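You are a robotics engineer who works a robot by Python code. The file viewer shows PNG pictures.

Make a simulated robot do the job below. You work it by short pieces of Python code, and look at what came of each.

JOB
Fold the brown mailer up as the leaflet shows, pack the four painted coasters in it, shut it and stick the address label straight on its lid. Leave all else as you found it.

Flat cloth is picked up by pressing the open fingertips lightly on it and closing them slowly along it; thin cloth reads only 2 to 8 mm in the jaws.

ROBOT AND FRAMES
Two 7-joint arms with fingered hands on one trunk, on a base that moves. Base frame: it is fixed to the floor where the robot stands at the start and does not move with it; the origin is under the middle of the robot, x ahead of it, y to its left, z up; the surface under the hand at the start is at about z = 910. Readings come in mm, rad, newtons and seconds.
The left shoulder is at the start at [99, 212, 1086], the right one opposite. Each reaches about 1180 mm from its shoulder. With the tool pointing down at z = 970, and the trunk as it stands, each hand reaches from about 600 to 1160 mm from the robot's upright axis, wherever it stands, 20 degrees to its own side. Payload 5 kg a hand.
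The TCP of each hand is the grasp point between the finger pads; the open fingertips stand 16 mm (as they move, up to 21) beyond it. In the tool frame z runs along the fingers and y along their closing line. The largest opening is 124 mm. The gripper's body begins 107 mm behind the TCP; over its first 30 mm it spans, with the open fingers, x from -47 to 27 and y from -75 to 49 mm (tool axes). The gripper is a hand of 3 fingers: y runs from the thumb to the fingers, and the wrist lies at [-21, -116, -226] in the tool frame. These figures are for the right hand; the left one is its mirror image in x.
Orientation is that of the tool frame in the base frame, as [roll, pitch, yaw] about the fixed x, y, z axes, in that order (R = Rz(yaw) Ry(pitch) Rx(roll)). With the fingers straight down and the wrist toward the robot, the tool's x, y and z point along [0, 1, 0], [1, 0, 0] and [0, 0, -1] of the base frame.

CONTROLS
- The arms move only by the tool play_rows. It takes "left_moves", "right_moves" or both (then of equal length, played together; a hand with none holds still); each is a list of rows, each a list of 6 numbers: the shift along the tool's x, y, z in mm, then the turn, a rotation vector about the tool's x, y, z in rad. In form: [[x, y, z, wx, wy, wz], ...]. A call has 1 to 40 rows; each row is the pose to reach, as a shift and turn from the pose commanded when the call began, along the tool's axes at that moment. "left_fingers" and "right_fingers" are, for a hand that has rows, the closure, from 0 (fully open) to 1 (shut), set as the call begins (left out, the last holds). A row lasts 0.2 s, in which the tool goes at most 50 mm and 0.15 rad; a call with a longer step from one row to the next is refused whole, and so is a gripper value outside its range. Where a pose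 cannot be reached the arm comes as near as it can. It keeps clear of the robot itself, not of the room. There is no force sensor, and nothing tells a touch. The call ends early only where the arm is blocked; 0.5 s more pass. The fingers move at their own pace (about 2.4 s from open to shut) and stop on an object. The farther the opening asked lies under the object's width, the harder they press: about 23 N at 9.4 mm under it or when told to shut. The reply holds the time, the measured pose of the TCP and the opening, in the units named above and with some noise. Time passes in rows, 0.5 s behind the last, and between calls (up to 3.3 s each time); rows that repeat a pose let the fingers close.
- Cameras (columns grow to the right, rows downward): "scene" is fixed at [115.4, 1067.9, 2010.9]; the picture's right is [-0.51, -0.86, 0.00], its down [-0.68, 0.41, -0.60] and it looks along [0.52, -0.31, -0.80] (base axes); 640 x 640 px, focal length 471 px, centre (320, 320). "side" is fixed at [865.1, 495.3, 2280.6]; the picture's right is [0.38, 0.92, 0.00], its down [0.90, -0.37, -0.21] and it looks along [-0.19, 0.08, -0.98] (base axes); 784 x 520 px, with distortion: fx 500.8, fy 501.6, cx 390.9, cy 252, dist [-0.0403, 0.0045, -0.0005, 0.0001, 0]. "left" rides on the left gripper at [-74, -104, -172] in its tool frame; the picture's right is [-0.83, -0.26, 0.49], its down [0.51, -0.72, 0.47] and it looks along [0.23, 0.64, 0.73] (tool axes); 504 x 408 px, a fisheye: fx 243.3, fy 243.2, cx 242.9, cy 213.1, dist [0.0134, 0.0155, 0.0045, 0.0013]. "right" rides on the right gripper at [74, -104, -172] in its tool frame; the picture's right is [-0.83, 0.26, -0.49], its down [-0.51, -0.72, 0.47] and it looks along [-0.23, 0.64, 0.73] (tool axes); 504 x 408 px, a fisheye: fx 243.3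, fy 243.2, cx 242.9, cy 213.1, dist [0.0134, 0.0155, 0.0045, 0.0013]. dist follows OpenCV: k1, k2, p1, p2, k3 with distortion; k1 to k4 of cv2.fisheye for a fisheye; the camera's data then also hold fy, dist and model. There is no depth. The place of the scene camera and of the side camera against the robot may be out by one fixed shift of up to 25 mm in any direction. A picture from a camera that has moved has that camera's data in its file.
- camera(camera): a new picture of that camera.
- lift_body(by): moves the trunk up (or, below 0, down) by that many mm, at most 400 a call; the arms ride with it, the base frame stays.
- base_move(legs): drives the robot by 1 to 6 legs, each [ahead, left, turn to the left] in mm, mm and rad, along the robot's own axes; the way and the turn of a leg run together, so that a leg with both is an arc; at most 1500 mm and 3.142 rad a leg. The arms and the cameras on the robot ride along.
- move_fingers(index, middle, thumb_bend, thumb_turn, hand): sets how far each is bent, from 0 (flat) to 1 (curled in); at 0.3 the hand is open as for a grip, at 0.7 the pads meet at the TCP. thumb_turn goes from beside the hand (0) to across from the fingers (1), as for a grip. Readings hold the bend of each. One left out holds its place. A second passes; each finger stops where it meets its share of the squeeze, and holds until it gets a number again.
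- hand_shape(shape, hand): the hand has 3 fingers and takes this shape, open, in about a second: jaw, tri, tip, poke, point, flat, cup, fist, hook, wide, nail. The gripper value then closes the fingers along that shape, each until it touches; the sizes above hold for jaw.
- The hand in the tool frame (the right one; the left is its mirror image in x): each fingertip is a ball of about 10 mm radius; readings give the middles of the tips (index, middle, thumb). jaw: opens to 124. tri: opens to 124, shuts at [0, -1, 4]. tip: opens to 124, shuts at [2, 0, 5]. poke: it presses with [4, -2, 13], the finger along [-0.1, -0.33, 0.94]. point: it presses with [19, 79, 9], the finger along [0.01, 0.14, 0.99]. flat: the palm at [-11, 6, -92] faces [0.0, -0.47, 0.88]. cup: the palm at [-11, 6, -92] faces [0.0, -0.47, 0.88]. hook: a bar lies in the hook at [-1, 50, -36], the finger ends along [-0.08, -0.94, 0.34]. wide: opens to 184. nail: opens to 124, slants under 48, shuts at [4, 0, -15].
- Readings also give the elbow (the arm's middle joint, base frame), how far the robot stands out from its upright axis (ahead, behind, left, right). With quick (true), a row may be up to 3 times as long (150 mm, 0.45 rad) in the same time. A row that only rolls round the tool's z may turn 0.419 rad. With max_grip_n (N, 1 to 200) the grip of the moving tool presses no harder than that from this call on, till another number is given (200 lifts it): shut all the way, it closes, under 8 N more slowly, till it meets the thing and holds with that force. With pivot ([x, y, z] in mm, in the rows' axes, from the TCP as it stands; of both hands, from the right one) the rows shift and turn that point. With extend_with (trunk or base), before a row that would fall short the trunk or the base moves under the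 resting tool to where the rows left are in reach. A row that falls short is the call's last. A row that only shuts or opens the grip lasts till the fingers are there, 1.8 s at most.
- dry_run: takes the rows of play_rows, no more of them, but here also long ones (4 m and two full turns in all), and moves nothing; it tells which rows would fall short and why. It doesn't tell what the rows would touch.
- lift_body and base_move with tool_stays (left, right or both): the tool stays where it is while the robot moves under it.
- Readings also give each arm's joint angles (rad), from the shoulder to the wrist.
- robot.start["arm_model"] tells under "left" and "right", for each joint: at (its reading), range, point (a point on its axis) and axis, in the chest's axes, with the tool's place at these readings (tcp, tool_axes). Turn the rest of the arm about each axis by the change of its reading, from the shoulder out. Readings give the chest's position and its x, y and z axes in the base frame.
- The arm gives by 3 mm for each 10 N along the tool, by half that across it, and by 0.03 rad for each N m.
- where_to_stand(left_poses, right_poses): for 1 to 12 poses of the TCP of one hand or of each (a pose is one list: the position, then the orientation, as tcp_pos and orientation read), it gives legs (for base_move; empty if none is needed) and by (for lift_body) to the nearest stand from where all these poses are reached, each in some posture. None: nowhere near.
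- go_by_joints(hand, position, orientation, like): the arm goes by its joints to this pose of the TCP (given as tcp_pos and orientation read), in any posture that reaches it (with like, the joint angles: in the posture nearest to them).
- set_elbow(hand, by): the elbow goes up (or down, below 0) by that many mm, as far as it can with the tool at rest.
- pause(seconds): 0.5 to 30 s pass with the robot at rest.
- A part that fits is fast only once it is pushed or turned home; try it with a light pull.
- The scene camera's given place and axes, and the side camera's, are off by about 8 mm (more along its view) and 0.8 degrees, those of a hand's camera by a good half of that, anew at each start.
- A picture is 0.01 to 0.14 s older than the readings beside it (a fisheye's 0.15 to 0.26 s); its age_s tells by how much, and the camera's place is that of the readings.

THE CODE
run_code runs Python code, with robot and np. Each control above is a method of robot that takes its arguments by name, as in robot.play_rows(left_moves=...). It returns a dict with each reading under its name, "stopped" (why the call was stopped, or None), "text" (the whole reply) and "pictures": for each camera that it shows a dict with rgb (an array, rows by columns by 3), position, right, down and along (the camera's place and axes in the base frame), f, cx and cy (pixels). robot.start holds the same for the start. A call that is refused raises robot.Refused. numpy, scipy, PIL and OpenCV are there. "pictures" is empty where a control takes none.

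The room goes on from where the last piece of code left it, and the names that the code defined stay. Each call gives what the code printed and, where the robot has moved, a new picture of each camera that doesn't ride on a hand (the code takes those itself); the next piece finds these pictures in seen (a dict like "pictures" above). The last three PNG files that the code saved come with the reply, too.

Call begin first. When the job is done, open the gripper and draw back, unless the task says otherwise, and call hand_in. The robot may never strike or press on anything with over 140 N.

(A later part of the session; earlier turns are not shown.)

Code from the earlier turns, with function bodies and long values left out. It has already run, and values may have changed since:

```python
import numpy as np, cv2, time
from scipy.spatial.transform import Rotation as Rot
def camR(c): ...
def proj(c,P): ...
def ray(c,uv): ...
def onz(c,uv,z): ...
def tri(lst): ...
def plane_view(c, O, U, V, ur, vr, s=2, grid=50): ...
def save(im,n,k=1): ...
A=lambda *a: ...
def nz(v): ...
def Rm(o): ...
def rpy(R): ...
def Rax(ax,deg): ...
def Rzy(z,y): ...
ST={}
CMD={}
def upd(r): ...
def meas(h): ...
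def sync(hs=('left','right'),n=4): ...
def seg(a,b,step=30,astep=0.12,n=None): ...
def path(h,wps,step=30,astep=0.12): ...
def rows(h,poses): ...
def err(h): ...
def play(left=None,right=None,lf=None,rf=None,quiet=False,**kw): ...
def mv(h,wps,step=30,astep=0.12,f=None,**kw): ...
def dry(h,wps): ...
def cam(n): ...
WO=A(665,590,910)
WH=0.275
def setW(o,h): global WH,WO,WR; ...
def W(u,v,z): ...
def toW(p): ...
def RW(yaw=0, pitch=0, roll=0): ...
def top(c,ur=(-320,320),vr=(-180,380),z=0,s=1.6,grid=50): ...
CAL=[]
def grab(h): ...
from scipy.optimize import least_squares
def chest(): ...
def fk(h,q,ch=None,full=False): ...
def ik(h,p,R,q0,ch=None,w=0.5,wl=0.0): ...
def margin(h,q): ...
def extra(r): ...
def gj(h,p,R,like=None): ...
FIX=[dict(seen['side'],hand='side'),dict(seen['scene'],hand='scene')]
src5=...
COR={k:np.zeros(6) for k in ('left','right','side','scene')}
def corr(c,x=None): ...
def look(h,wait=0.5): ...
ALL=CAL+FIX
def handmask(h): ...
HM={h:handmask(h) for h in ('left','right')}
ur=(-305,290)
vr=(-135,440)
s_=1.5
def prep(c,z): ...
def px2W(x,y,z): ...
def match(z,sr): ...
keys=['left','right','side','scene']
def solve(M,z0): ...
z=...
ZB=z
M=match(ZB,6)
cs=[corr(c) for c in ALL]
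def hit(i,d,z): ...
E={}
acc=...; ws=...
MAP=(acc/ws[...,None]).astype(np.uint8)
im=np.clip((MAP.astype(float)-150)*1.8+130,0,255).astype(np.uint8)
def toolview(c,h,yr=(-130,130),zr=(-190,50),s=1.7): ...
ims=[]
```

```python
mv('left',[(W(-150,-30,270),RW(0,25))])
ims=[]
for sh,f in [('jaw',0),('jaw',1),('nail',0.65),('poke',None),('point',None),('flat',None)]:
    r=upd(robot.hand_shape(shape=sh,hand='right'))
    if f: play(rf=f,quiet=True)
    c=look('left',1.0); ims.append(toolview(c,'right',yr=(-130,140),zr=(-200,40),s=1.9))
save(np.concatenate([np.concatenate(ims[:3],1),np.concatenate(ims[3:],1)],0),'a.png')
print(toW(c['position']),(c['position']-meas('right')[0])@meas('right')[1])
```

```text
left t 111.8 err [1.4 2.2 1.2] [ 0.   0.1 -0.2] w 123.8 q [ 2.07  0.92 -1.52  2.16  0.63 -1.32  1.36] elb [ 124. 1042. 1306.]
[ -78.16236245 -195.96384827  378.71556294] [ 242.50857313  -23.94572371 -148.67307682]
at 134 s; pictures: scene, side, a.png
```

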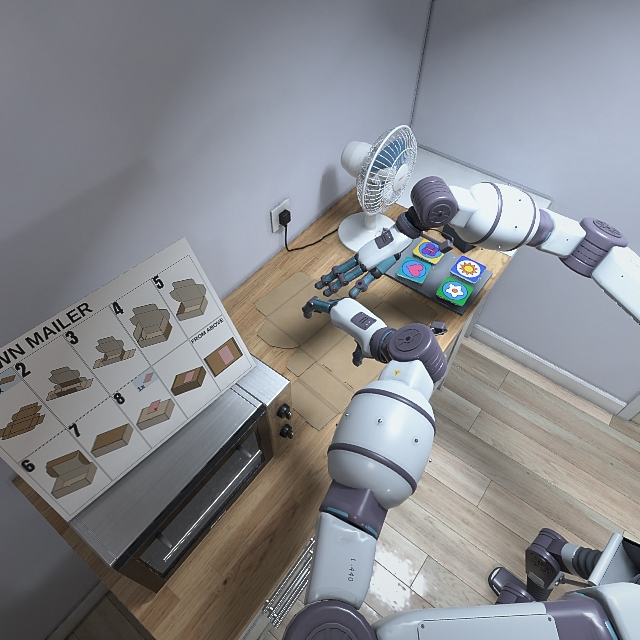

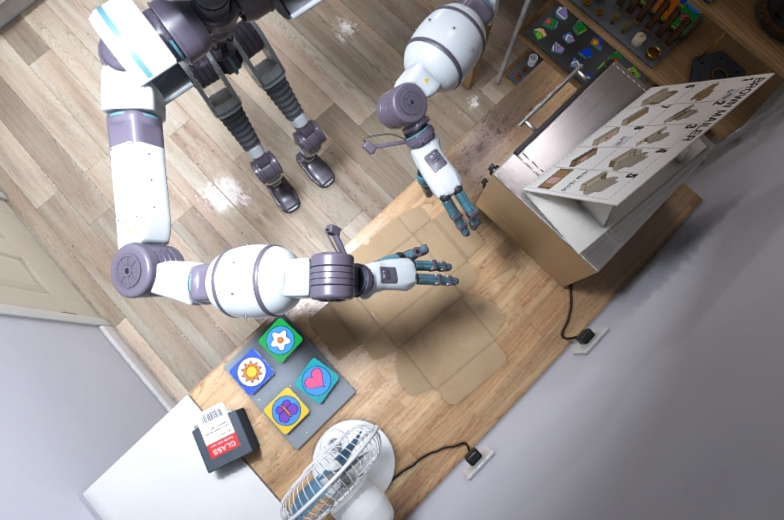

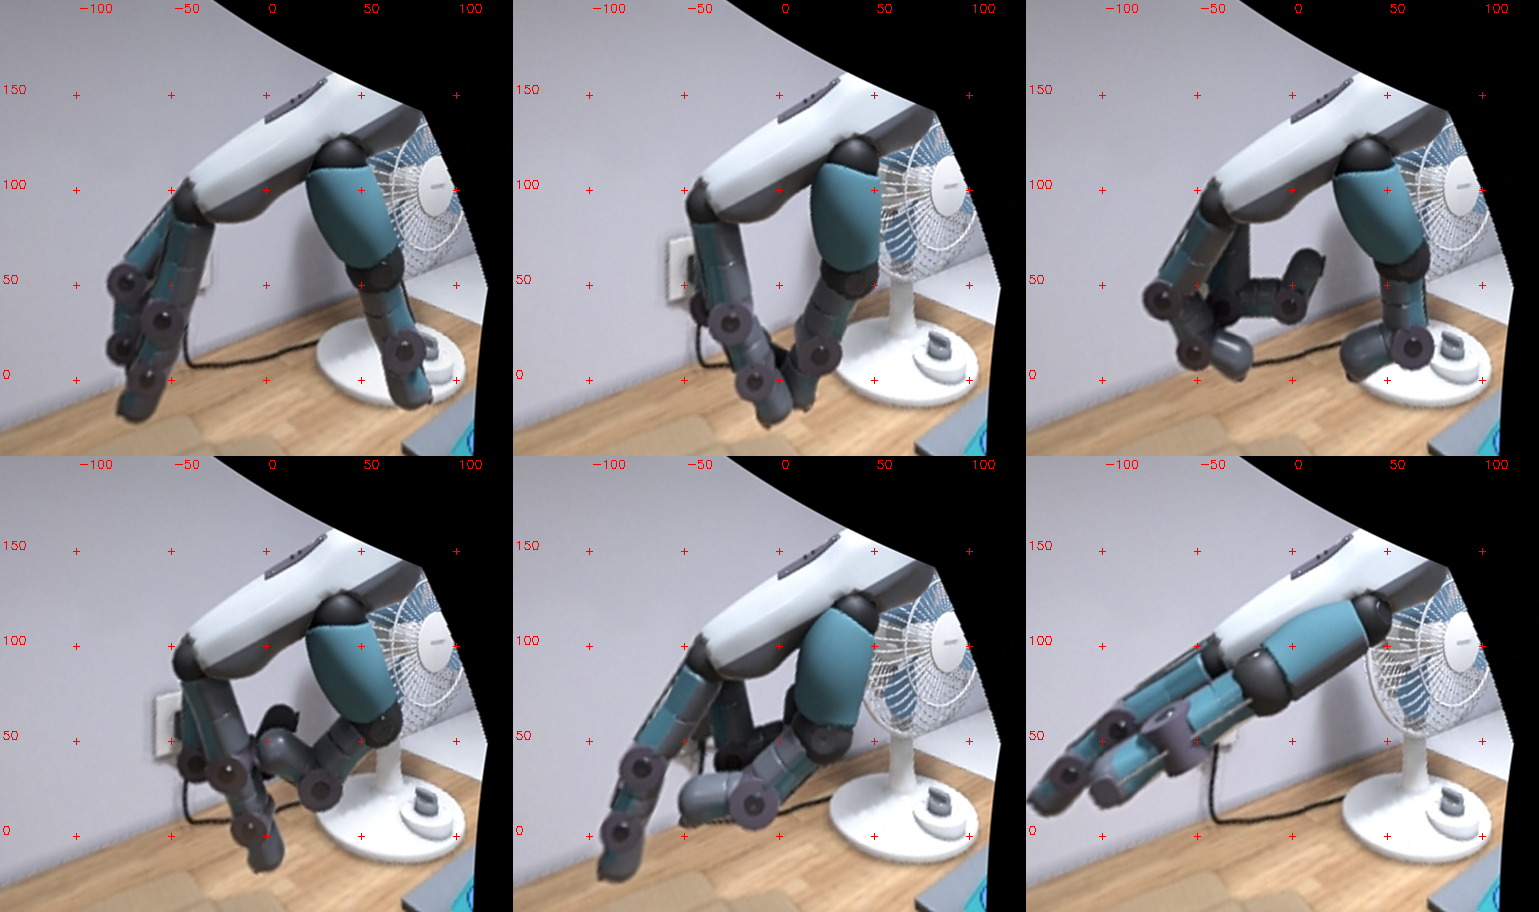

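```python
sd=corr(FIX[0]); sn=corr(FIX[1])
setW(W(10.5,-3,0),WH+np.radians(0.5)); WO[2]=910
print(WO,WH)
T=lambda *l:(toW(tri(l)[0]).round(),tri(l)[1])
print('leaflet top right',T((sd,(609,208)),(sn,(185,238))))
print('leaflet bot right',T((sd,(523,189)),(sn,(256,366))))
print('oven top front right',T((sd,(498,170)),(sn,(291,381))))
print('oven bot front right',toW(onz(sd,(478,203),920)).round(),'back top',toW(onz(sd,(596,272),1170)).round())
print('knob',T((sd,(485,183)),(sn,(291,436))),T((sd,(491,167)),(sn,(290,416))))
print('fan hub',T((sd,(335,462)),(sn,(405,170))))
save(top(sd,(-520,760),(-260,520),0,1.1,50),'a.png')
```

```text
[664.96396725 579.07989461 910.        ] 0.2837266462599717
leaflet top right (array([-327.,  194.,  514.]), [4.7, 4.7])
leaflet bot right (array([-333.,   44.,  263.]), [0.6, 0.6])
oven top front right (array([-313.,  -30.,  267.]), [6.2, 6.2])
oven bot front right [-313.  -29.   10.] back top [-333.  291.  260.]
knob (array([-340.,  -52.,   79.]), [3.0, 3.0]) (array([-340.,  -57.,  186.]), [1.7, 1.7])
fan hub (array([369., 221., 300.]), [25.2, 25.2])
at 134 s; pictures: a.png
```

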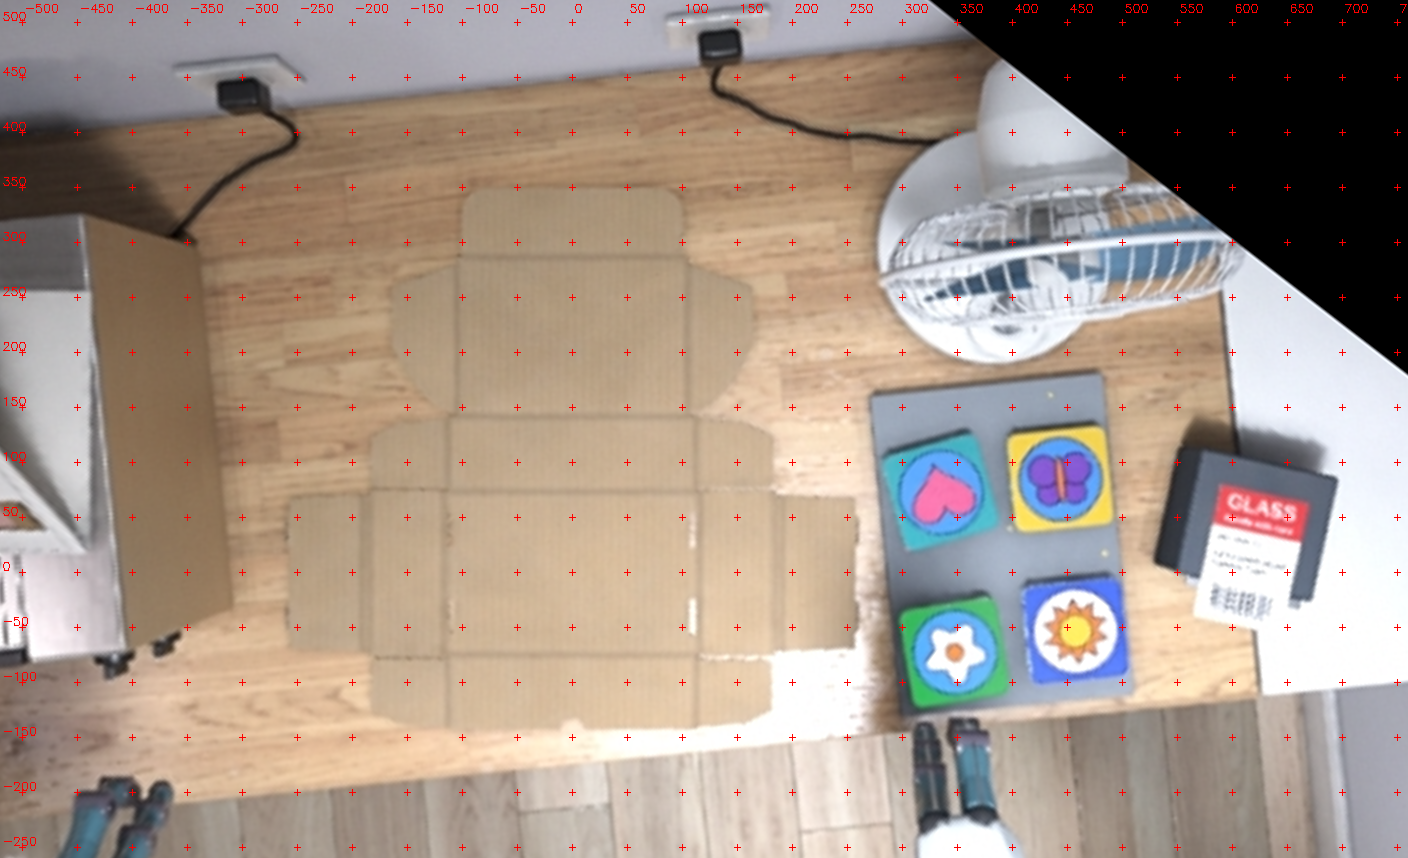

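```python
src6='''
C5=Rax([0,0,1],5.3)
def sbox(P,lo,hi):
    lo=np.asarray(lo,float); hi=np.asarray(hi,float); d=np.abs(P-(lo+hi)/2)-(hi-lo)/2
    return np.linalg.norm(np.maximum(d,0),axis=1)+np.minimum(d.max(1),0)
def envd(P):
    Q=P@C5  # counter-aligned
    D={}
    D['oven']=sbox(Q,(-800,-3,0),(-313,325,270)); D['knob']=sbox(Q,(-800,-55,50),(-322,0,240))
    D['leaflet']=sbox(Q,(-780,65,260),(-305,300,400)); D['leaflet2']=sbox(Q,(-780,140,400),(-303,260,520))
    d=Q-A(405,212,300); D['fan']=np.hypot(np.maximum(np.hypot(d[:,0],d[:,2])-150,0),np.maximum(np.abs(d[:,1])-55,0))
    D['fanbase']=sbox(Q,(305,150,0),(525,370,50)); D['wall']=448-Q[:,1]
    D['counter']=sbox(Q,(-900,-174,-900),(1000,450,0)); D['board']=sbox(Q,(283,-160,0),(497,138,25)); D['disp']=sbox(P,(528,-40,0),(660,112,92))
    return D
def body(h,p,R,el=None):
    s=1 if h=='right' else -1
    S=[('knuckle',(9,42,-92),15),('knuckle',(-18,42,-92),15),('palm',(-3,10,-108),30),('palm',(-5,-25,-125),34),('palm',(-10,-60,-150),36),('thumb',(2,-45,-95),24),('cuff',(-18,-85,-178),48),('wrist',(-21,-116,-226),72),('cam',(74,-104,-172),24)]
    P=[p+R@A(x*s,y,z) for _,(x,y,z),_ in S]; r=[x[2] for x in S]; n=[x[0] for x in S]
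    if el is not None:
        w=P[7]
        for t,rr in ((.2,62),(.35,88),(.5,88),(.7,60),(.85,60),(1,75)): P.append(w+(el-w)*t); r.append(rr); n.append('arm')
    return np.array(P),np.array(r,float),n
def clear(h,poses,every=3):
    q=np.array(ST[h+'_joint angles']); best=(1e9,); mm=9; emax=0
    idx=sorted(set(list(range(0,len(poses),every))+[len(poses)-1]))
    for i in idx:
        p,R=poses[i]; q,e=ik(h,p,R,q,w=1.0,wl=1.0); el=fk(h,q,full=True)[2][3]; emax=max(emax,e); mm=min(mm,margin(h,q).min())
        P,r,n=body(h,p,R,el)
        for k,d in envd(toW(P)).items():
            j=np.argmin(d-r)
            if d[j]-r[j]<best[0]: best=(round(float(d[j]-r[j])),k,n[j],i)
    return best,round(float(emax),1),round(float(mm),2)
def hh(a,b):
    P,r,n=body('left',*a); Q,s,m=body('right',*b); D=np.linalg.norm(P[:,None]-Q[None],axis=2)-r[:,None]-s[None]
    i,j=np.unravel_index(D.argmin(),D.shape); return round(float(D[i,j])),n[i],m[j]
def go(left=None,right=None,minc=12,**kw):
    for h,P in (('left',left),('right',right)):
        if P is not None:
            c=clear(h,P)
            if c[0][0]<minc or c[1]>3: raise RuntimeError(f'{h} clearance {c}')
    a=left or [CMD['left']]; b=right or [CMD['right']]
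    d=min(hh(a[min(i,len(a)-1)],b[min(i,len(b)-1)]) for i in range(max(len(a),len(b))))
    if d[0]<minc-8: raise RuntimeError(f'hands {d}')
    return play(left=left,right=right,**kw)
def gm(h,wps,step=30,astep=0.12,f=None,**kw):
    if h=='left': return go(left=path(h,wps,step,astep),lf=f,**kw)
    return go(right=path(h,wps,step,astep),rf=f,**kw)
def tips(h):
    p,R=meas(h); return toW(p+np.array(ST[h+'_fingertips'])@R.T)
def tp_(h,k=0): return np.array(ST[h+'_fingertips'][k],float)
def at(t,P,R): return (np.asarray(P,float)-R@np.asarray(t,float),R)
def shape(h,s): r=upd(robot.hand_shape(shape=s,hand=h)); return r
def fing(h,**k): r=upd(robot.move_fingers(hand=h,**k)); return r
def fix(h,p,R,n=2,tol=0.6):
    # trim the command until the measured pose is (p,R); free air only. The offset stays in the arm's own command.
    for i in range(n):
        pm,Rm_=meas(h); e=p-pm; dR=R@Rm_.T
        if np.linalg.norm(e)<tol and np.linalg.norm(Rot.from_matrix(dR).as_rotvec())<0.004: break
        if np.linalg.norm(e)>10: raise RuntimeError(f'fix too large {e}')
        t=(CMD[h][0]+e,dR@CMD[h][1]); play(**{h:[t,t]},quiet=True)
    CMD[h]=(np.asarray(p,float),R); return meas(h)[0]-p
def touch(h,d,n,st=1.0,k=0,stop=None):
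    out=[]; p0,R0=CMD[h]; m0=meas(h)[0]; t0=tips(h)[k]; d=nz(d)
    for i in range(1,n+1):
        play(**{h:[(p0+WR@d*st*i,R0)]},quiet=True); t=tips(h)[k]; lag=st*i-(t-t0)@d
        out.append((round(st*i,1),round(float((meas(h)[0]-m0)@(WR@d)),1),round(float((t-t0)@d),1)))
        if stop and lag>stop: break
    return out
'''
open('h6.py','w').write(src6); exec(src6)
shape('right','nail'); shape('left','poke')
gm('right',[(W(200,-120,200),RW(0))],f=0.6)
t=tp_('left'); print(t)
P=at(t,W(-70,30,25),RW(-40)); gm('left',[at(t,W(-70,30,120),RW(-40)),P]); print(fix('left',*P), tips('left')[0])
print(touch('left',(0,0,-1),20,1.0,stop=3.5)); print(tips('left'),ST['left_fingertips'])
```

```text
right t 139.3 err [-0.3  1.1 -1.1] [ 0.1  0.3 -0.1] w 49.4 q [ 1.71  1.04 -1.11  2.19  1.02 -1.52  1.04] elb [ 388. -112. 1221.]
[-3.4  1.9  3.9]
Traceback (most recent call last):
  File "code17", line 75, in <module>
    P=at(t,W(-70,30,25),RW(-40)); gm('left',[at(t,W(-70,30,120),RW(-40)),P]); print(fix('left',*P), tips('left')[0])
                                  ~~^^^^^^^^^^^^^^^^^^^^^^^^^^^^^^^^^^^^^^^^
RuntimeError: left clearance ((-18, 'knob', 'arm', 10), 0.0, 0.39)
at 139 s; pictures: scene, side
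```

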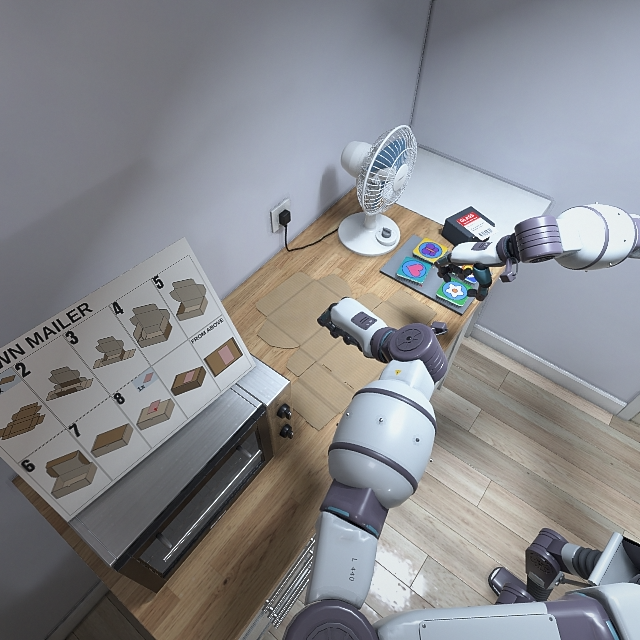

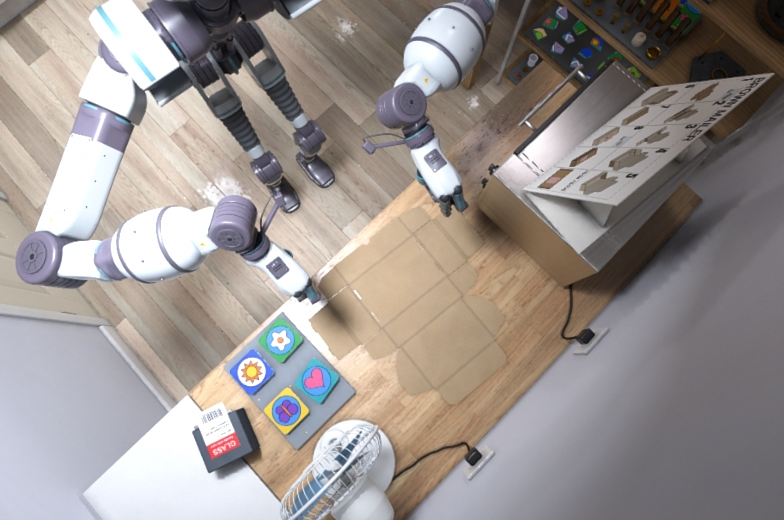

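```python
s=open('h6.py').read().replace("(.2,62),(.35,88),(.5,88),(.7,60),(.85,60),(1,75)","(.2,58),(.35,78),(.5,78),(.7,55),(.85,55),(1,70)").replace("(-21,-116,-226),72","(-21,-116,-226),66"); open('h6.py','w').write(s); exec(s)
gm('right',[(W(150,-120,250),RW(0))])
r=upd(robot.base_move(legs=[[0,-120,0.015]])); print(r['robot x, y, heading'],extra(r)); sync(n=2)
print(toW(chest()[0]))
t=tp_('left')
P=at(t,W(-60,20,25),RW(-30)); gm('left',[at(t,W(-60,20,120),RW(-30)),P]); print(fix('left',*P), tips('left')[0])
print(touch('left',(0,0,-1),20,1.0,stop=3.5)); print(tips('left'),ST['left_fingertips'])
```

```text
right t 140.4 err [-2.1  1.  -0.3] [-0.1  0.2 -0.2] w 49.4 q [ 1.8   0.92 -1.1   2.17  1.07 -1.64  1.1 ] elb [ 424.  -66. 1236.]
[-54.1, 273.9, 0.287] []
[  89.764386   -735.18572495  377.3       ]
left t 146.2 err [-0.4  1.   0.2] [-0.   0.1  0.1] w 0.1 q [ 1.9   0.84 -1.69  1.71  1.19 -0.8   0.5 ] elb [ 180.  912. 1244.]
[ 0.56960237  0.46621601 -1.4       ] [-60.28778832  20.67419741  23.60038086]
[(1.0, 0.5, 0.5), (2.0, 0.5, 0.5), (3.0, 2.5, 2.5), (4.0, 2.5, 2.5), (5.0, 5.6, 5.6), (6.0, 5.4, 5.4), (7.0, 5.5, 5.5), (8.0, 6.6, 6.6), (9.0, 7.5, 7.5), (10.0, 9.5, 9.5), (11.0, 9.4, 9.4), (12.0, 10.0, 9.6), (13.0, 9.8, 9.4)]
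[[-57.72089375  17.47576676  14.19509581]
 [-75.79464899  21.75883941  75.10670932]
 [-58.48306416  10.57851261  67.7610083 ]] [[-5.0, 1.1, 3.5], [12.9, -4.0, -57.4], [-7.7, -5.0, -50.1]]
at 154 s; pictures: scene, side
```

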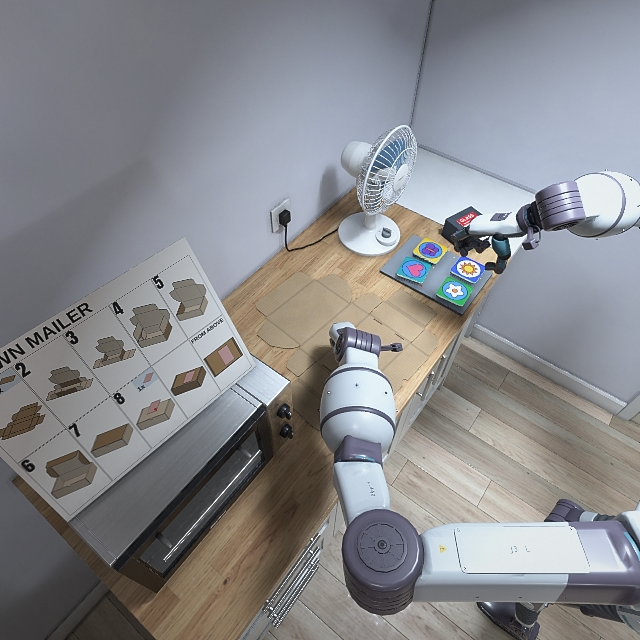

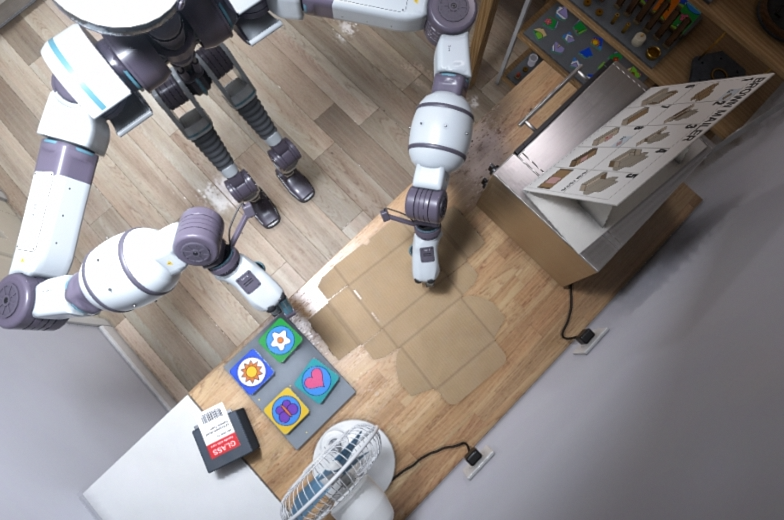

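```python
play(rf=0.62); fing('right',index=0.0,middle=0.0); upd(robot.pause(seconds=1)); print(ST['right_bend'],ST['right_fingertips'])
t=tp_('right',2); R_=RW(10)
P=at(t,W(75,-158,22),R_); gm('right',[at(t,W(75,-158,100),R_),P]); print(fix('right',*P), tips('right'))
print(touch('right',(0,0,-1),16,1.0,k=2,stop=3.2)); print(tips('right'),ST['right_fingertips'])
cl=look('left'); cr=look('right',0)
save(np.concatenate([cl['rgb'],cr['rgb']],1),'a.png',1.4)
```

```text
right t 154.2 err [-0.5 -0.4  0.2] [ 0.1  0.  -0. ] w 45.7 q [ 1.8   0.92 -1.1   2.17  1.07 -1.64  1.1 ] elb [ 462. -168. 1238.]
[0.2, 0.61, 0.45, 1.0] [[14.0, 93.7, -16.8], [-14.0, 36.2, -11.8], [2.8, -34.0, -16.8]]
right t 159.4 err [ 1.3 -0.7  3.4] [-0.3  0.   0.1] w 139.6 q [ 1.54  0.6  -1.38  2.06  0.62 -1.46  1.23] elb [ 489.  -37. 1109.]
[ 1.39317898 -0.47879358  1.1       ] [[  36.72418532   -8.62508677   36.26466594]
 [  65.84299959    5.85742581   27.58356665]
 [  76.13427226 -157.12697309   23.51104652]]
[(1.0, 3.1, 3.8), (2.0, 3.1, 3.8), (3.0, 4.5, 5.2), (4.0, 5.9, 6.6), (5.0, 6.0, 6.7), (6.0, 6.6, 7.3), (7.0, 9.3, 10.0), (8.0, 9.7, 10.4), (9.0, 10.0, 10.7), (10.0, 11.3, 11.7), (11.0, 11.4, 11.8), (12.0, 11.5, 11.8), (13.0, 11.5, 11.7), (14.0, 12.0, 12.1), (15.0, 12.2, 12.1), (16.0, 12.2, 12.2)]
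[[  34.69994535   -9.63149751   23.24992101]
 [  63.99742149    7.34540423   17.45486284]
 [  73.09018921 -158.51011697   11.35177636]] [[16.2, 118.6, -30.1], [-15.5, 130.5, -24.3], [3.2, -34.5, -17.0]]
at 171 s; pictures: scene, side, a.png
```

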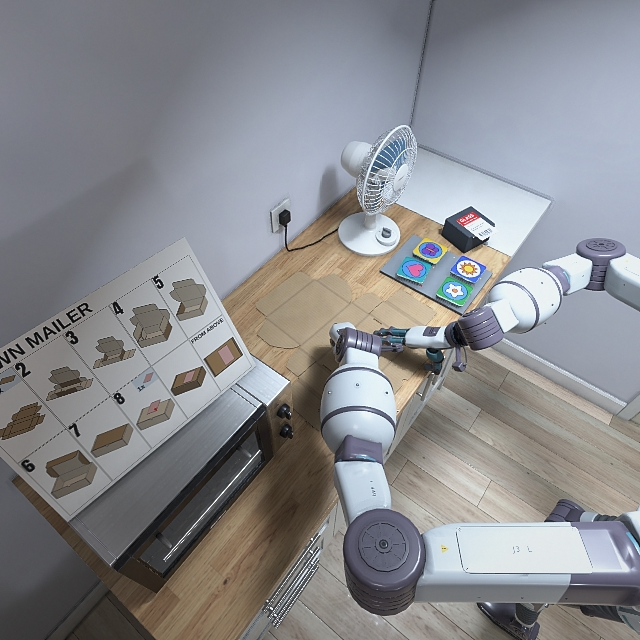

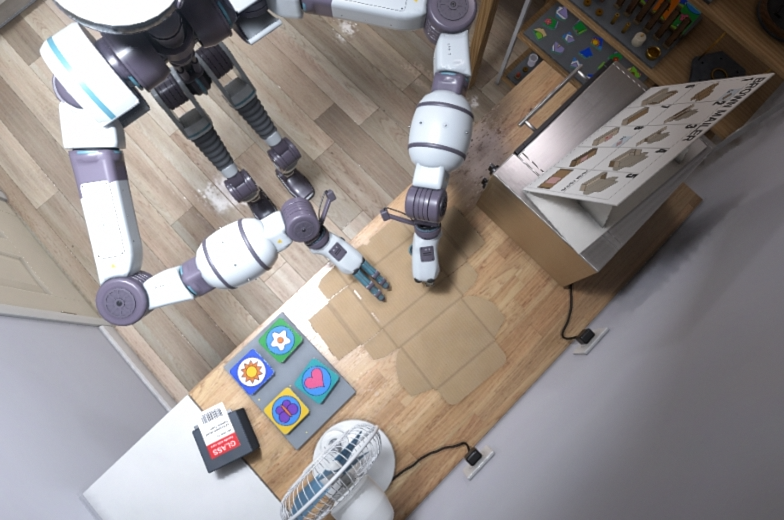

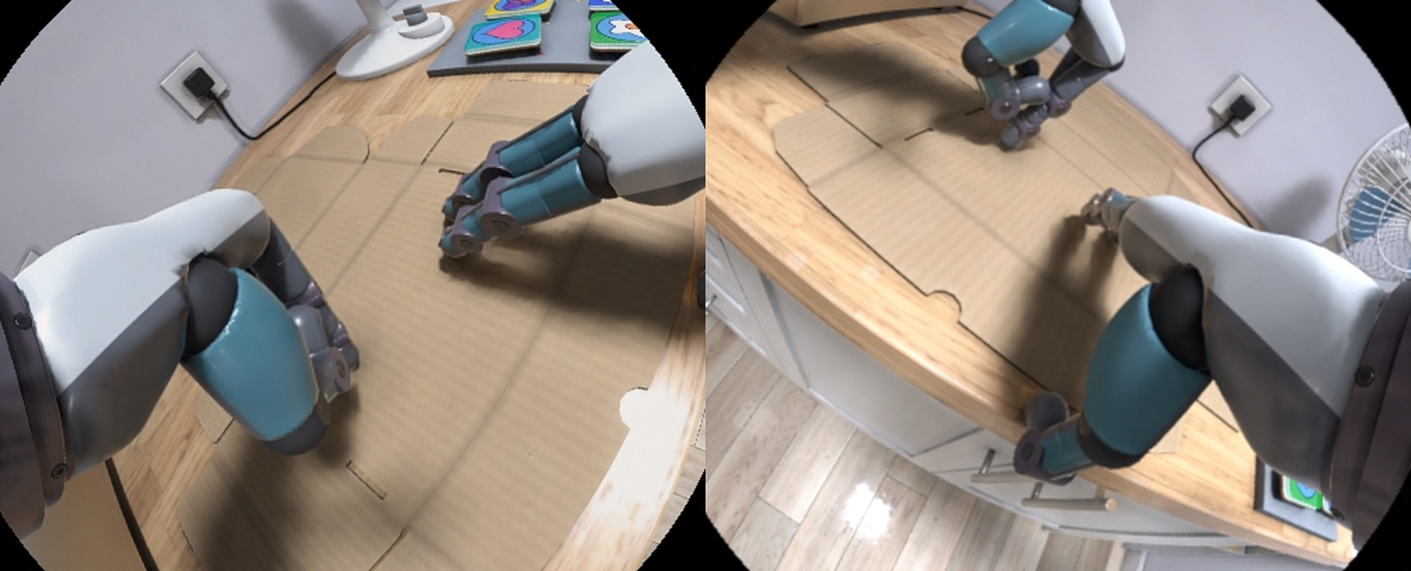

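```python
def rel(h,du,dv,dz,step=3,**kw):
    return mv(h,[(CMD[h][0]+WR@A(du,dv,dz),None)],step=step,**kw)
rel('right',0,0,2,quiet=True)
ims=[]
for d in (10,5,5,5):
    rel('right',0,d,0,quiet=True); print(tips('right')[2].round(1),ST['right_fingertips'][2],tips('left')[0].round(1))
    cr=look('right',0.5); ims.append(cr['rgb'][170:390,110:330])
save(np.concatenate(ims,1),'a.png',1.7)
```

```text
[  74.1 -149.    12. ] [2.3, -36.0, -17.0] [-61.2  19.5  13.3]
[  76.  -148.3   10.6] [2.0, -36.6, -16.5] [-59.9  20.3  13.8]
[  75.9 -144.1   11.7] [2.2, -38.1, -17.1] [-59.9  20.8  13.8]
[  75.9 -138.3   12.3] [2.2, -38.1, -17.1] [-60.   20.   12.4]
at 177 s; pictures: scene, side, a.png
```

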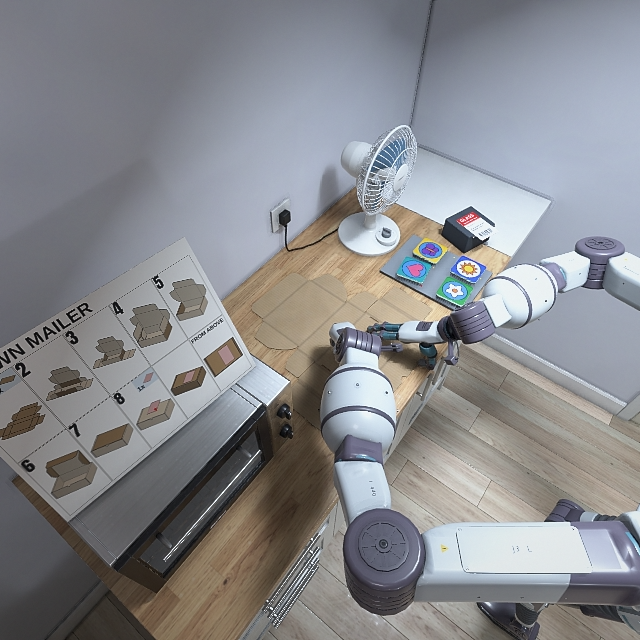

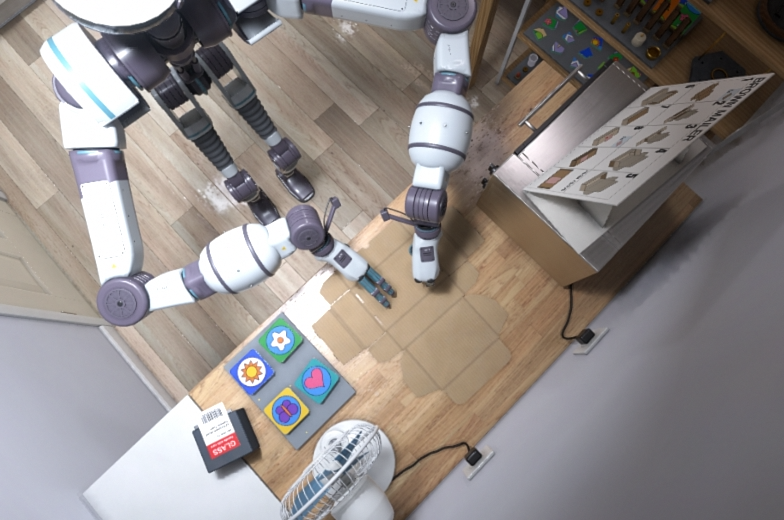

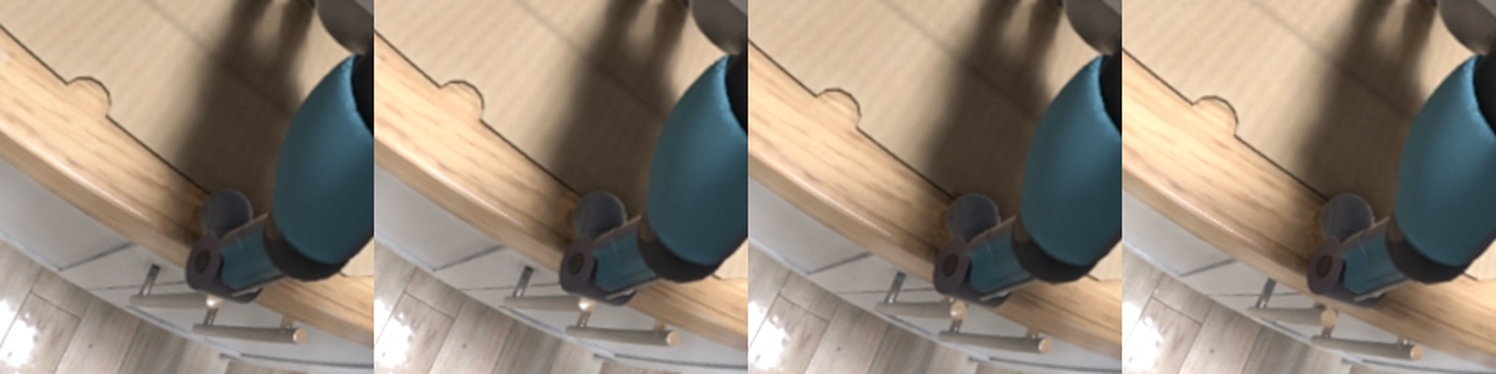

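```python
ims=[]
for d in ((0,0.5,5),(0,1.5,6),(0,2.5,6)):
    rel('right',*d,quiet=True); print(tips('right')[2].round(1),ST['right_fingertips'][2],tips('left')[0].round(1))
    cr=look('right',0.5); ims.append(cr['rgb'][170:390,60:330])
save(np.concatenate(ims,1),'a.png',1.7)
```

```text
[  75.5 -134.9   12. ] [1.5, -36.2, -16.1] [-58.4  20.2  13. ]
[  74.5 -130.4   18.5] [3.3, -34.6, -16.1] [-58.3  20.4  13.8]
[  75.1 -128.9   24.2] [3.3, -34.6, -16.1] [-58.7  20.4  13.5]
at 181 s; pictures: scene, side, a.png
```

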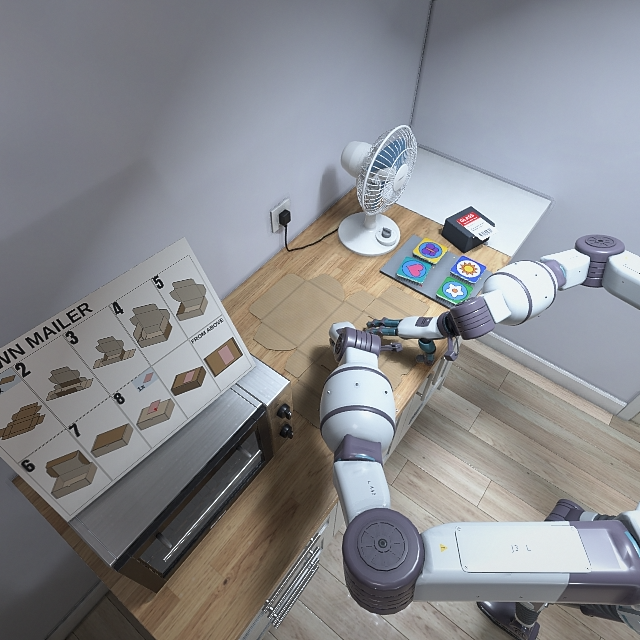

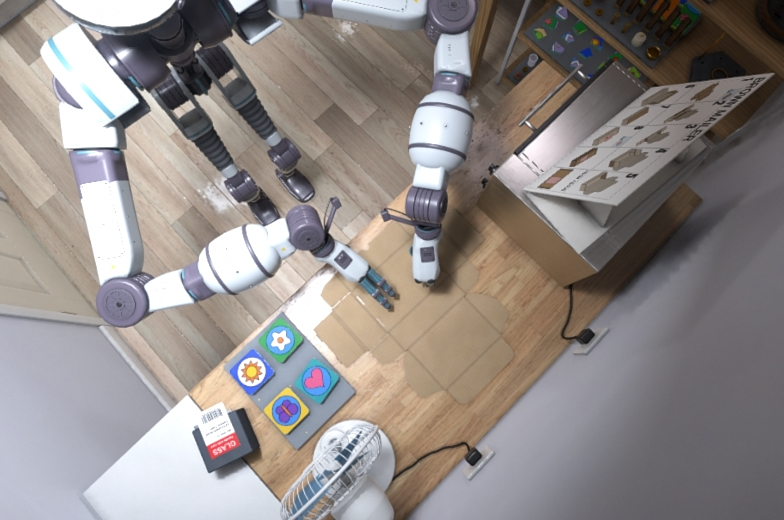

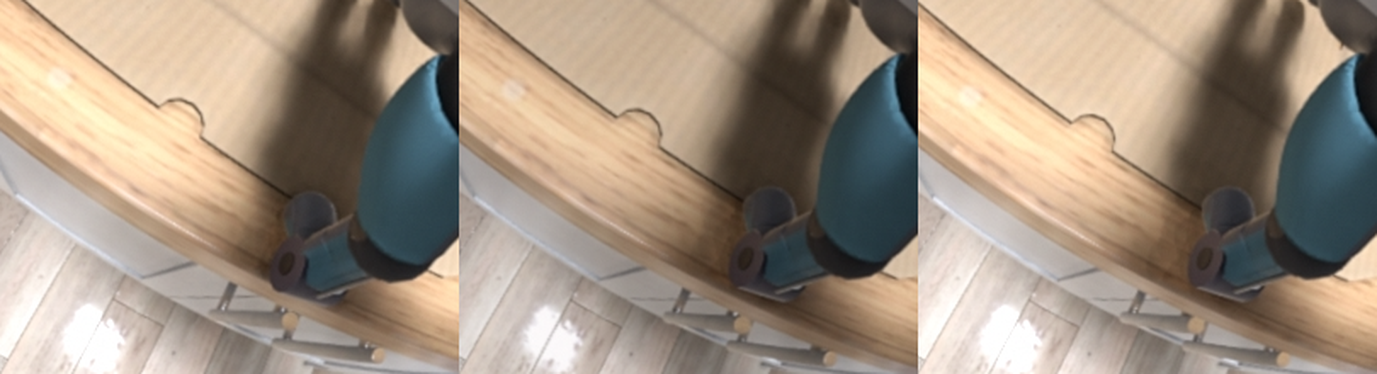

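```python
src7='''
# blank model. each panel: parent, hinge origin (flat), outward direction (flat), outline (flat coordinates)
def mir(P,su=1,sv=1): return [(u*su,v*sv) for u,v in P]
PAN={'base':(None,(0,0),(0,1),[(-116.5,-74.5),(116.5,-74.5),(116.5,74.5),(-116.5,74.5)]),
 'F':('base',(0,-74.5),(0,-1),[(-113,-74.5),(113,-74.5),(113,-141.5),(11,-141.5),(7,-134),(0,-131),(-7,-134),(-11,-141.5),(-113,-141.5)]),
 'B':('base',(0,74.5),(0,1),[(-113,74.5),(113,74.5),(113,142.5),(-113,142.5)]),
 'lid':('B',(0,142.5),(0,1),[(-104.5,142.5),(104.5,142.5),(104.5,289),(-104.5,289)]),
 'tuck':('lid',(0,289),(0,1),[(-100,289),(100,289),(100,335),(95,346),(84,351),(-84,351),(-95,346),(-100,335)])}
for n,s in (('R',1),('L',-1)):
    ear=[(113,77),(183,77),(183,126),(160,138),(113,140)]
    PAN['eB'+n]=('B',(113*s,0),(s,0),mir(ear,s)); PAN['eF'+n]=('F',(113*s,0),(s,0),mir(ear,s,-1))
    PAN['s'+n]=('base',(116.5*s,0),(s,0),mir([(116.5,-74.5),(184,-74.5),(184,74.5),(116.5,74.5)],s))
    PAN['t'+n]=('s'+n,(184*s,0),(s,0),mir([(184,-71),(191.5,-71),(191.5,71),(184,71)],s))
    PAN['i'+n]=('t'+n,(191.5*s,0),(s,0),mir([(191.5,-71),(256.5,-69),(256.5,69),(191.5,71)],s))
    PAN['d'+n]=('lid',(104.5*s,0),(s,0),mir([(104.5,144),(124,152),(146,176),(164.5,210),(164.5,260),(150,270),(104.5,279)],s))
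BX=dict(u=0.,v=0.,yaw=0.,z=0.,pitch=0.,roll=0.,**{k:0. for k in PAN if k!='base'})
def bframe(b=None):
    b=b or BX; return WR@Rax([0,0,1],b['yaw'])@Rax([1,0,0],b['pitch'])@Rax([0,1,0],b['roll']),W(b['u'],b['v'],b['z']+1.5)
def pT(n,b=None):
    b=b or BX
    if n=='base': return bframe(b)
    par,o,d,_=PAN[n]; R,t=pT(par,b); o=A(*o,0); Ri=Rax(np.cross(A(*d,0),A(0,0,1)),b[n])
    return R@Ri,t+R@(o-Ri@o)
def pp(n,u,v,w=0,b=None):
    R,t=pT(n,b); return t+R@A(u,v,w)
def Bp(u,v,z): # box frame, z above the counter
    return W(BX['u'],BX['v'],0)+WR@Rax([0,0,1],BX['yaw'])@A(u,v,z)
def toB(p): return (np.asarray(p,float)-W(BX['u'],BX['v'],0))@(WR@Rax([0,0,1],BX['yaw']))
def RB(yaw=0,pitch=0,roll=0): return RW(yaw+BX['yaw'],pitch,roll)
def tipsB(h): 
    p,R=meas(h); return toB(p+np.array(ST[h+'_fingertips'])@R.T).round(1)
def outline(n,b=None,k=6):
    R,t=pT(n,b); P=np.array([A(u,v,0) for u,v in PAN[n][3]]); P=np.r_[P,P[:1]]
    P=np.concatenate([np.linspace(P[i],P[i+1],k) for i in range(len(P)-1)]); return P@R.T+t
def crop(c,ctr,rad,size=640,up=(0,0,1)):
    # virtual pinhole view aimed at ctr, with a half width of rad mm there
    d=ctr-c['position']; D=np.linalg.norm(d); d=d/D; up=WR@np.asarray(up,float)
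    if abs(d@up)>0.93: up=WR[:,1]
    r=nz(np.cross(d,up)); dn=np.cross(d,r); f=size/2*D/rad
    v=dict(position=c['position'],right=r,down=dn,along=d,f=f,cx=size/2,cy=size/2)
    xs=(np.arange(size)-size/2)/f; P=c['position']+100*(d+xs[None,:,None]*r+xs[:,None,None]*dn)
    uv=proj(c,P).astype(np.float32); v['rgb']=np.ascontiguousarray(cv2.remap(c['rgb'],uv[...,0],uv[...,1],cv2.INTER_CUBIC)); return v
def wire(c,names=None,b=None,col=(0,0,255)):
    im=c['rgb'].copy()
    for n in names or PAN:
        uv=proj(c,outline(n,b))
        if np.abs(uv).max()<1e4: cv2.polylines(im,[(uv*16).round().astype(np.int32)],False,col,1,cv2.LINE_AA,4)
    return im
def fx(n):
    c=cam(n); c['hand']=n; return corr(c)
VW={}
def views(cams=('side','scene'),ctr=(0,30,30),rad=280,size=640,w=True,name='a.png',names=None,wait=0.5,gain=1.0):
    if wait: upd(robot.pause(seconds=wait))
    ims=[]
    for n in cams:
        rr=rad[n] if isinstance(rad,dict) else rad
        VW['raw'+n]=fx(n); v=VW[n]=crop(VW['raw'+n],Bp(*ctr),rr,size); im=wire(v,names) if w else v['rgb']
        ims.append(im if gain==1 else np.clip(im*float(gain),0,255).astype(np.uint8))
    if len(ims)==4: im=np.concatenate([np.concatenate(ims[:2],1),np.concatenate(ims[2:],1)],0)
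    else: im=np.concatenate(ims,1)
    save(im,name)
def fitb(obs,keys):
    # obs: (view name, (x,y), panel, u, v)
    def f(x):
        b=dict(BX,**dict(zip(keys,x))); return np.concatenate([proj(VW[c],pp(n,u,v,0,b))-A(*xy) for c,xy,n,u,v in obs])
    s=least_squares(f,[BX[k] for k in keys]); BX.update(dict(zip(keys,map(float,s.x)))); print({k:round(BX[k],1) for k in keys},s.fun.round(1))
def edgefit(cs,keys,names,sig=(4,2,1.2),b=None):
    # refine by the picture's edges along the model's outlines
    from scipy.optimize import minimize
    b0=dict(b or BX)
    for sg in sig:
        G=[]
        for c in cs:
            g=np.log(c['rgb'].astype(np.float32)+10); g=np.dstack([g.mean(2),2*(g[...,0]-g[...,2])]); g=cv2.GaussianBlur(g,(0,0),1.0)
            gx=cv2.Sobel(g,cv2.CV_32F,1,0); gy=cv2.Sobel(g,cv2.CV_32F,0,1); m=np.sqrt((gx**2+gy**2).sum(2)); m=np.minimum(m,0.35)
            G.append(cv2.GaussianBlur(m,(0,0),sg))
        from scipy.ndimage import map_coordinates
        def f(x):
            bb=dict(b0,**dict(zip(keys,x))); P=np.concatenate([outline(n,bb,10) for n in names]); t=0
            for c,g in zip(cs,G):
                uv=proj(c,P); t+=map_coordinates(g,[uv[:,1],uv[:,0]],order=1).mean()
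            return -t
        x0=np.array([b0[k] for k in keys],float)
        s=minimize(f,x0,method='Nelder-Mead',options=dict(initial_simplex=np.r_[[x0],x0+np.eye(len(keys))*sg*0.7],xatol=.05,fatol=1e-5))
        b0.update(dict(zip(keys,map(float,s.x))))
    print({k:round(b0[k],1) for k in keys},round(-s.fun,3)); return b0
'''
open('h7.py','w').write(src7); exec(src7)
rel('right',0,-10,80,step=20,quiet=True); rel('left',0,0,60,step=10,quiet=True)
sync(n=1)
gm('right',[(W(250,-150,230),RW(10))]); gm('left',[(W(-200,-130,230),RW(-10))])
BX.update(u=2,v=6,yaw=6)
views(w=False)
BX.update(edgefit([VW['side']],['u','v','yaw'],list(PAN)))
views(wait=0)
```

```text
right t 187.1 err [0.4 2.  0.4] [-0.1  0.3  0.2] w 139.6 q [ 1.76  0.97 -1.1   2.24  1.1  -1.54  1.  ] elb [ 446. -189. 1232.]
left t 189.4 err [-0.7  0.1  0.7] [-0.  -0.3  0.1] w 0.1 q [ 2.15  1.25 -1.57  2.16  1.26 -1.2   0.8 ] elb [ -11.  970. 1312.]
{'u': -0.7, 'v': 10.0, 'yaw': 4.4} 0.163
at 190 s; pictures: scene, side, a.png
```

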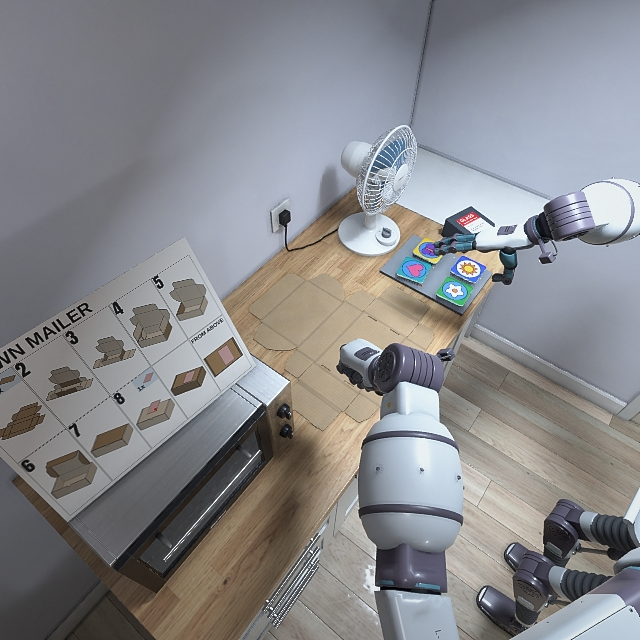

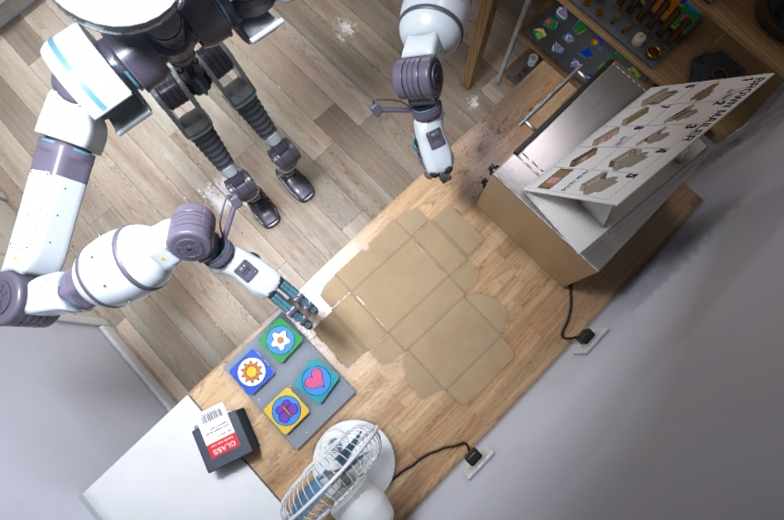

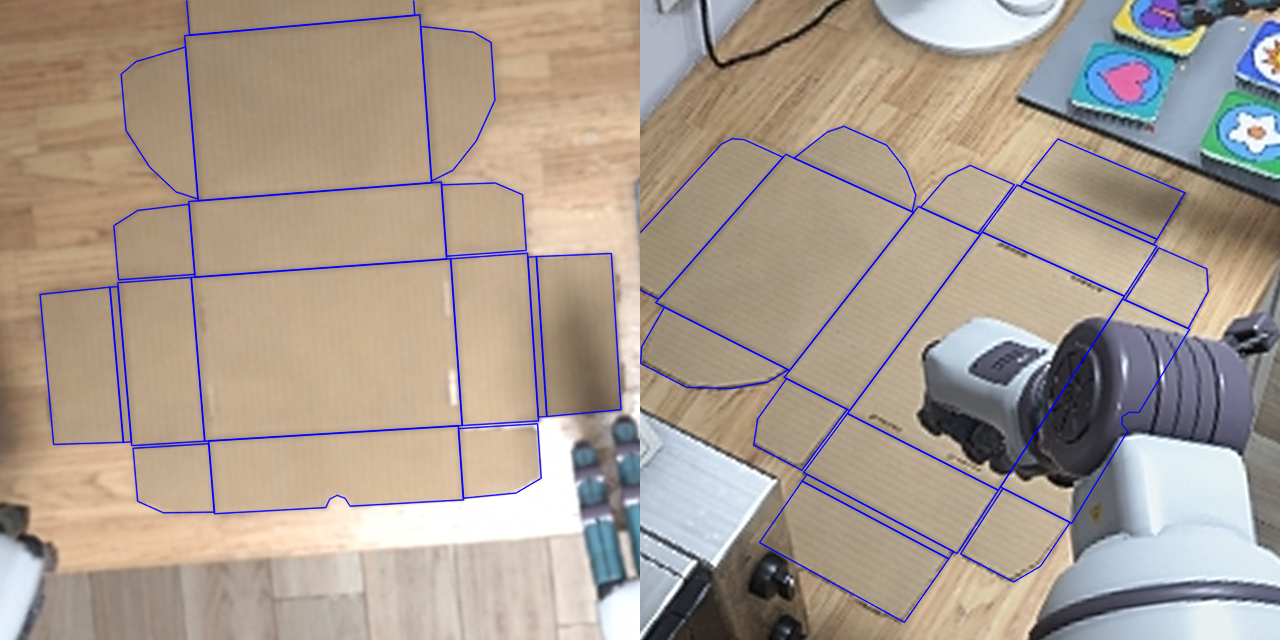

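```python
def waitf(h,n=8):
    for i in range(n):
        a=np.array(ST[h+'_fingertips']); upd(robot.pause(seconds=0.6))
        if np.abs(np.array(ST[h+'_fingertips'])-a).max()<0.3: break
r=upd(robot.base_move(legs=[[-70,0,0]])); print(r['robot x, y, heading']); 
shape('right','poke'); waitf('right'); sync(n=2)
tl,tr=tp_('left'),tp_('right'); print(tl,tr)
Rl,Rr=RB(-25),RB(25)
go(left=path('left',[at(tl,Bp(-70,10,110),Rl)]),right=path('right',[at(tr,Bp(70,10,110),Rr)]))
views(('left','right'),rad=200,size=500)
PL,PR=at(tl,Bp(-70,10,22),Rl),at(tr,Bp(70,10,22),Rr)
go(left=path('left',[PL],15),right=path('right',[PR],15)); fix('left',*PL); fix('right',*PR); print(tipsB('left')[0],tipsB('right')[0])
play(left=path('left',[at(tl,Bp(-70,10,10.5),Rl)],3),right=path('right',[at(tr,Bp(70,10,10.5),Rr)],3)); print(tipsB('left')[0],tipsB('right')[0])
```

```text
[-126.8, 255.2, 0.288]
[-3.6  2.   3.6] [4.4 1.4 4.4]
left t 199.3 err [1.5 1.7 0.7] [-0.1 -0.   0. ] w 0.1 q [ 1.98  0.76 -1.63  1.56  1.25 -0.94  0.55] elb [ 142.  871. 1275.]
right t 199.3 err [-0.8 -1.9 -0.3] [-0.1 -0.3 -0.1] w 0.2 q [ 1.72  0.44 -1.23  1.44  1.03 -1.17  0.44] elb [ 460.   24. 1175.]
left t 201.6 err [-0.5 -0.4 -0.4] [-0.2 -0.   0. ] w 0.1 q [ 1.87  0.75 -1.66  1.53  1.15 -0.83  0.59] elb [ 142.  870. 1238.]
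right t 201.6 err [ 0.6 -1.6  1.2] [-0.1 -0.3 -0.1] w 0.2 q [ 1.63  0.44 -1.28  1.4   0.97 -1.06  0.45] elb [ 448.   22. 1141.]
[-68.4  11.4  22.3] [71.9  7.9 22.6]
left t 205.4 err [2.  0.4 3.6] [ 0.2 -0.5  0. ] w 0.1 q [ 1.86  0.74 -1.66  1.52  1.13 -0.82  0.6 ] elb [ 147.  864. 1232.]
right t 205.4 err [-2.7 -1.1  2.2] [ 0.3  0.2 -0.2] w 0.2 q [ 1.61  0.44 -1.27  1.4   0.96 -1.05  0.45] elb [ 446.   20. 1130.]
[-69.6  12.1  14.1] [70.   7.1 12.7]
at 205 s; pictures: scene, side, a.png
```

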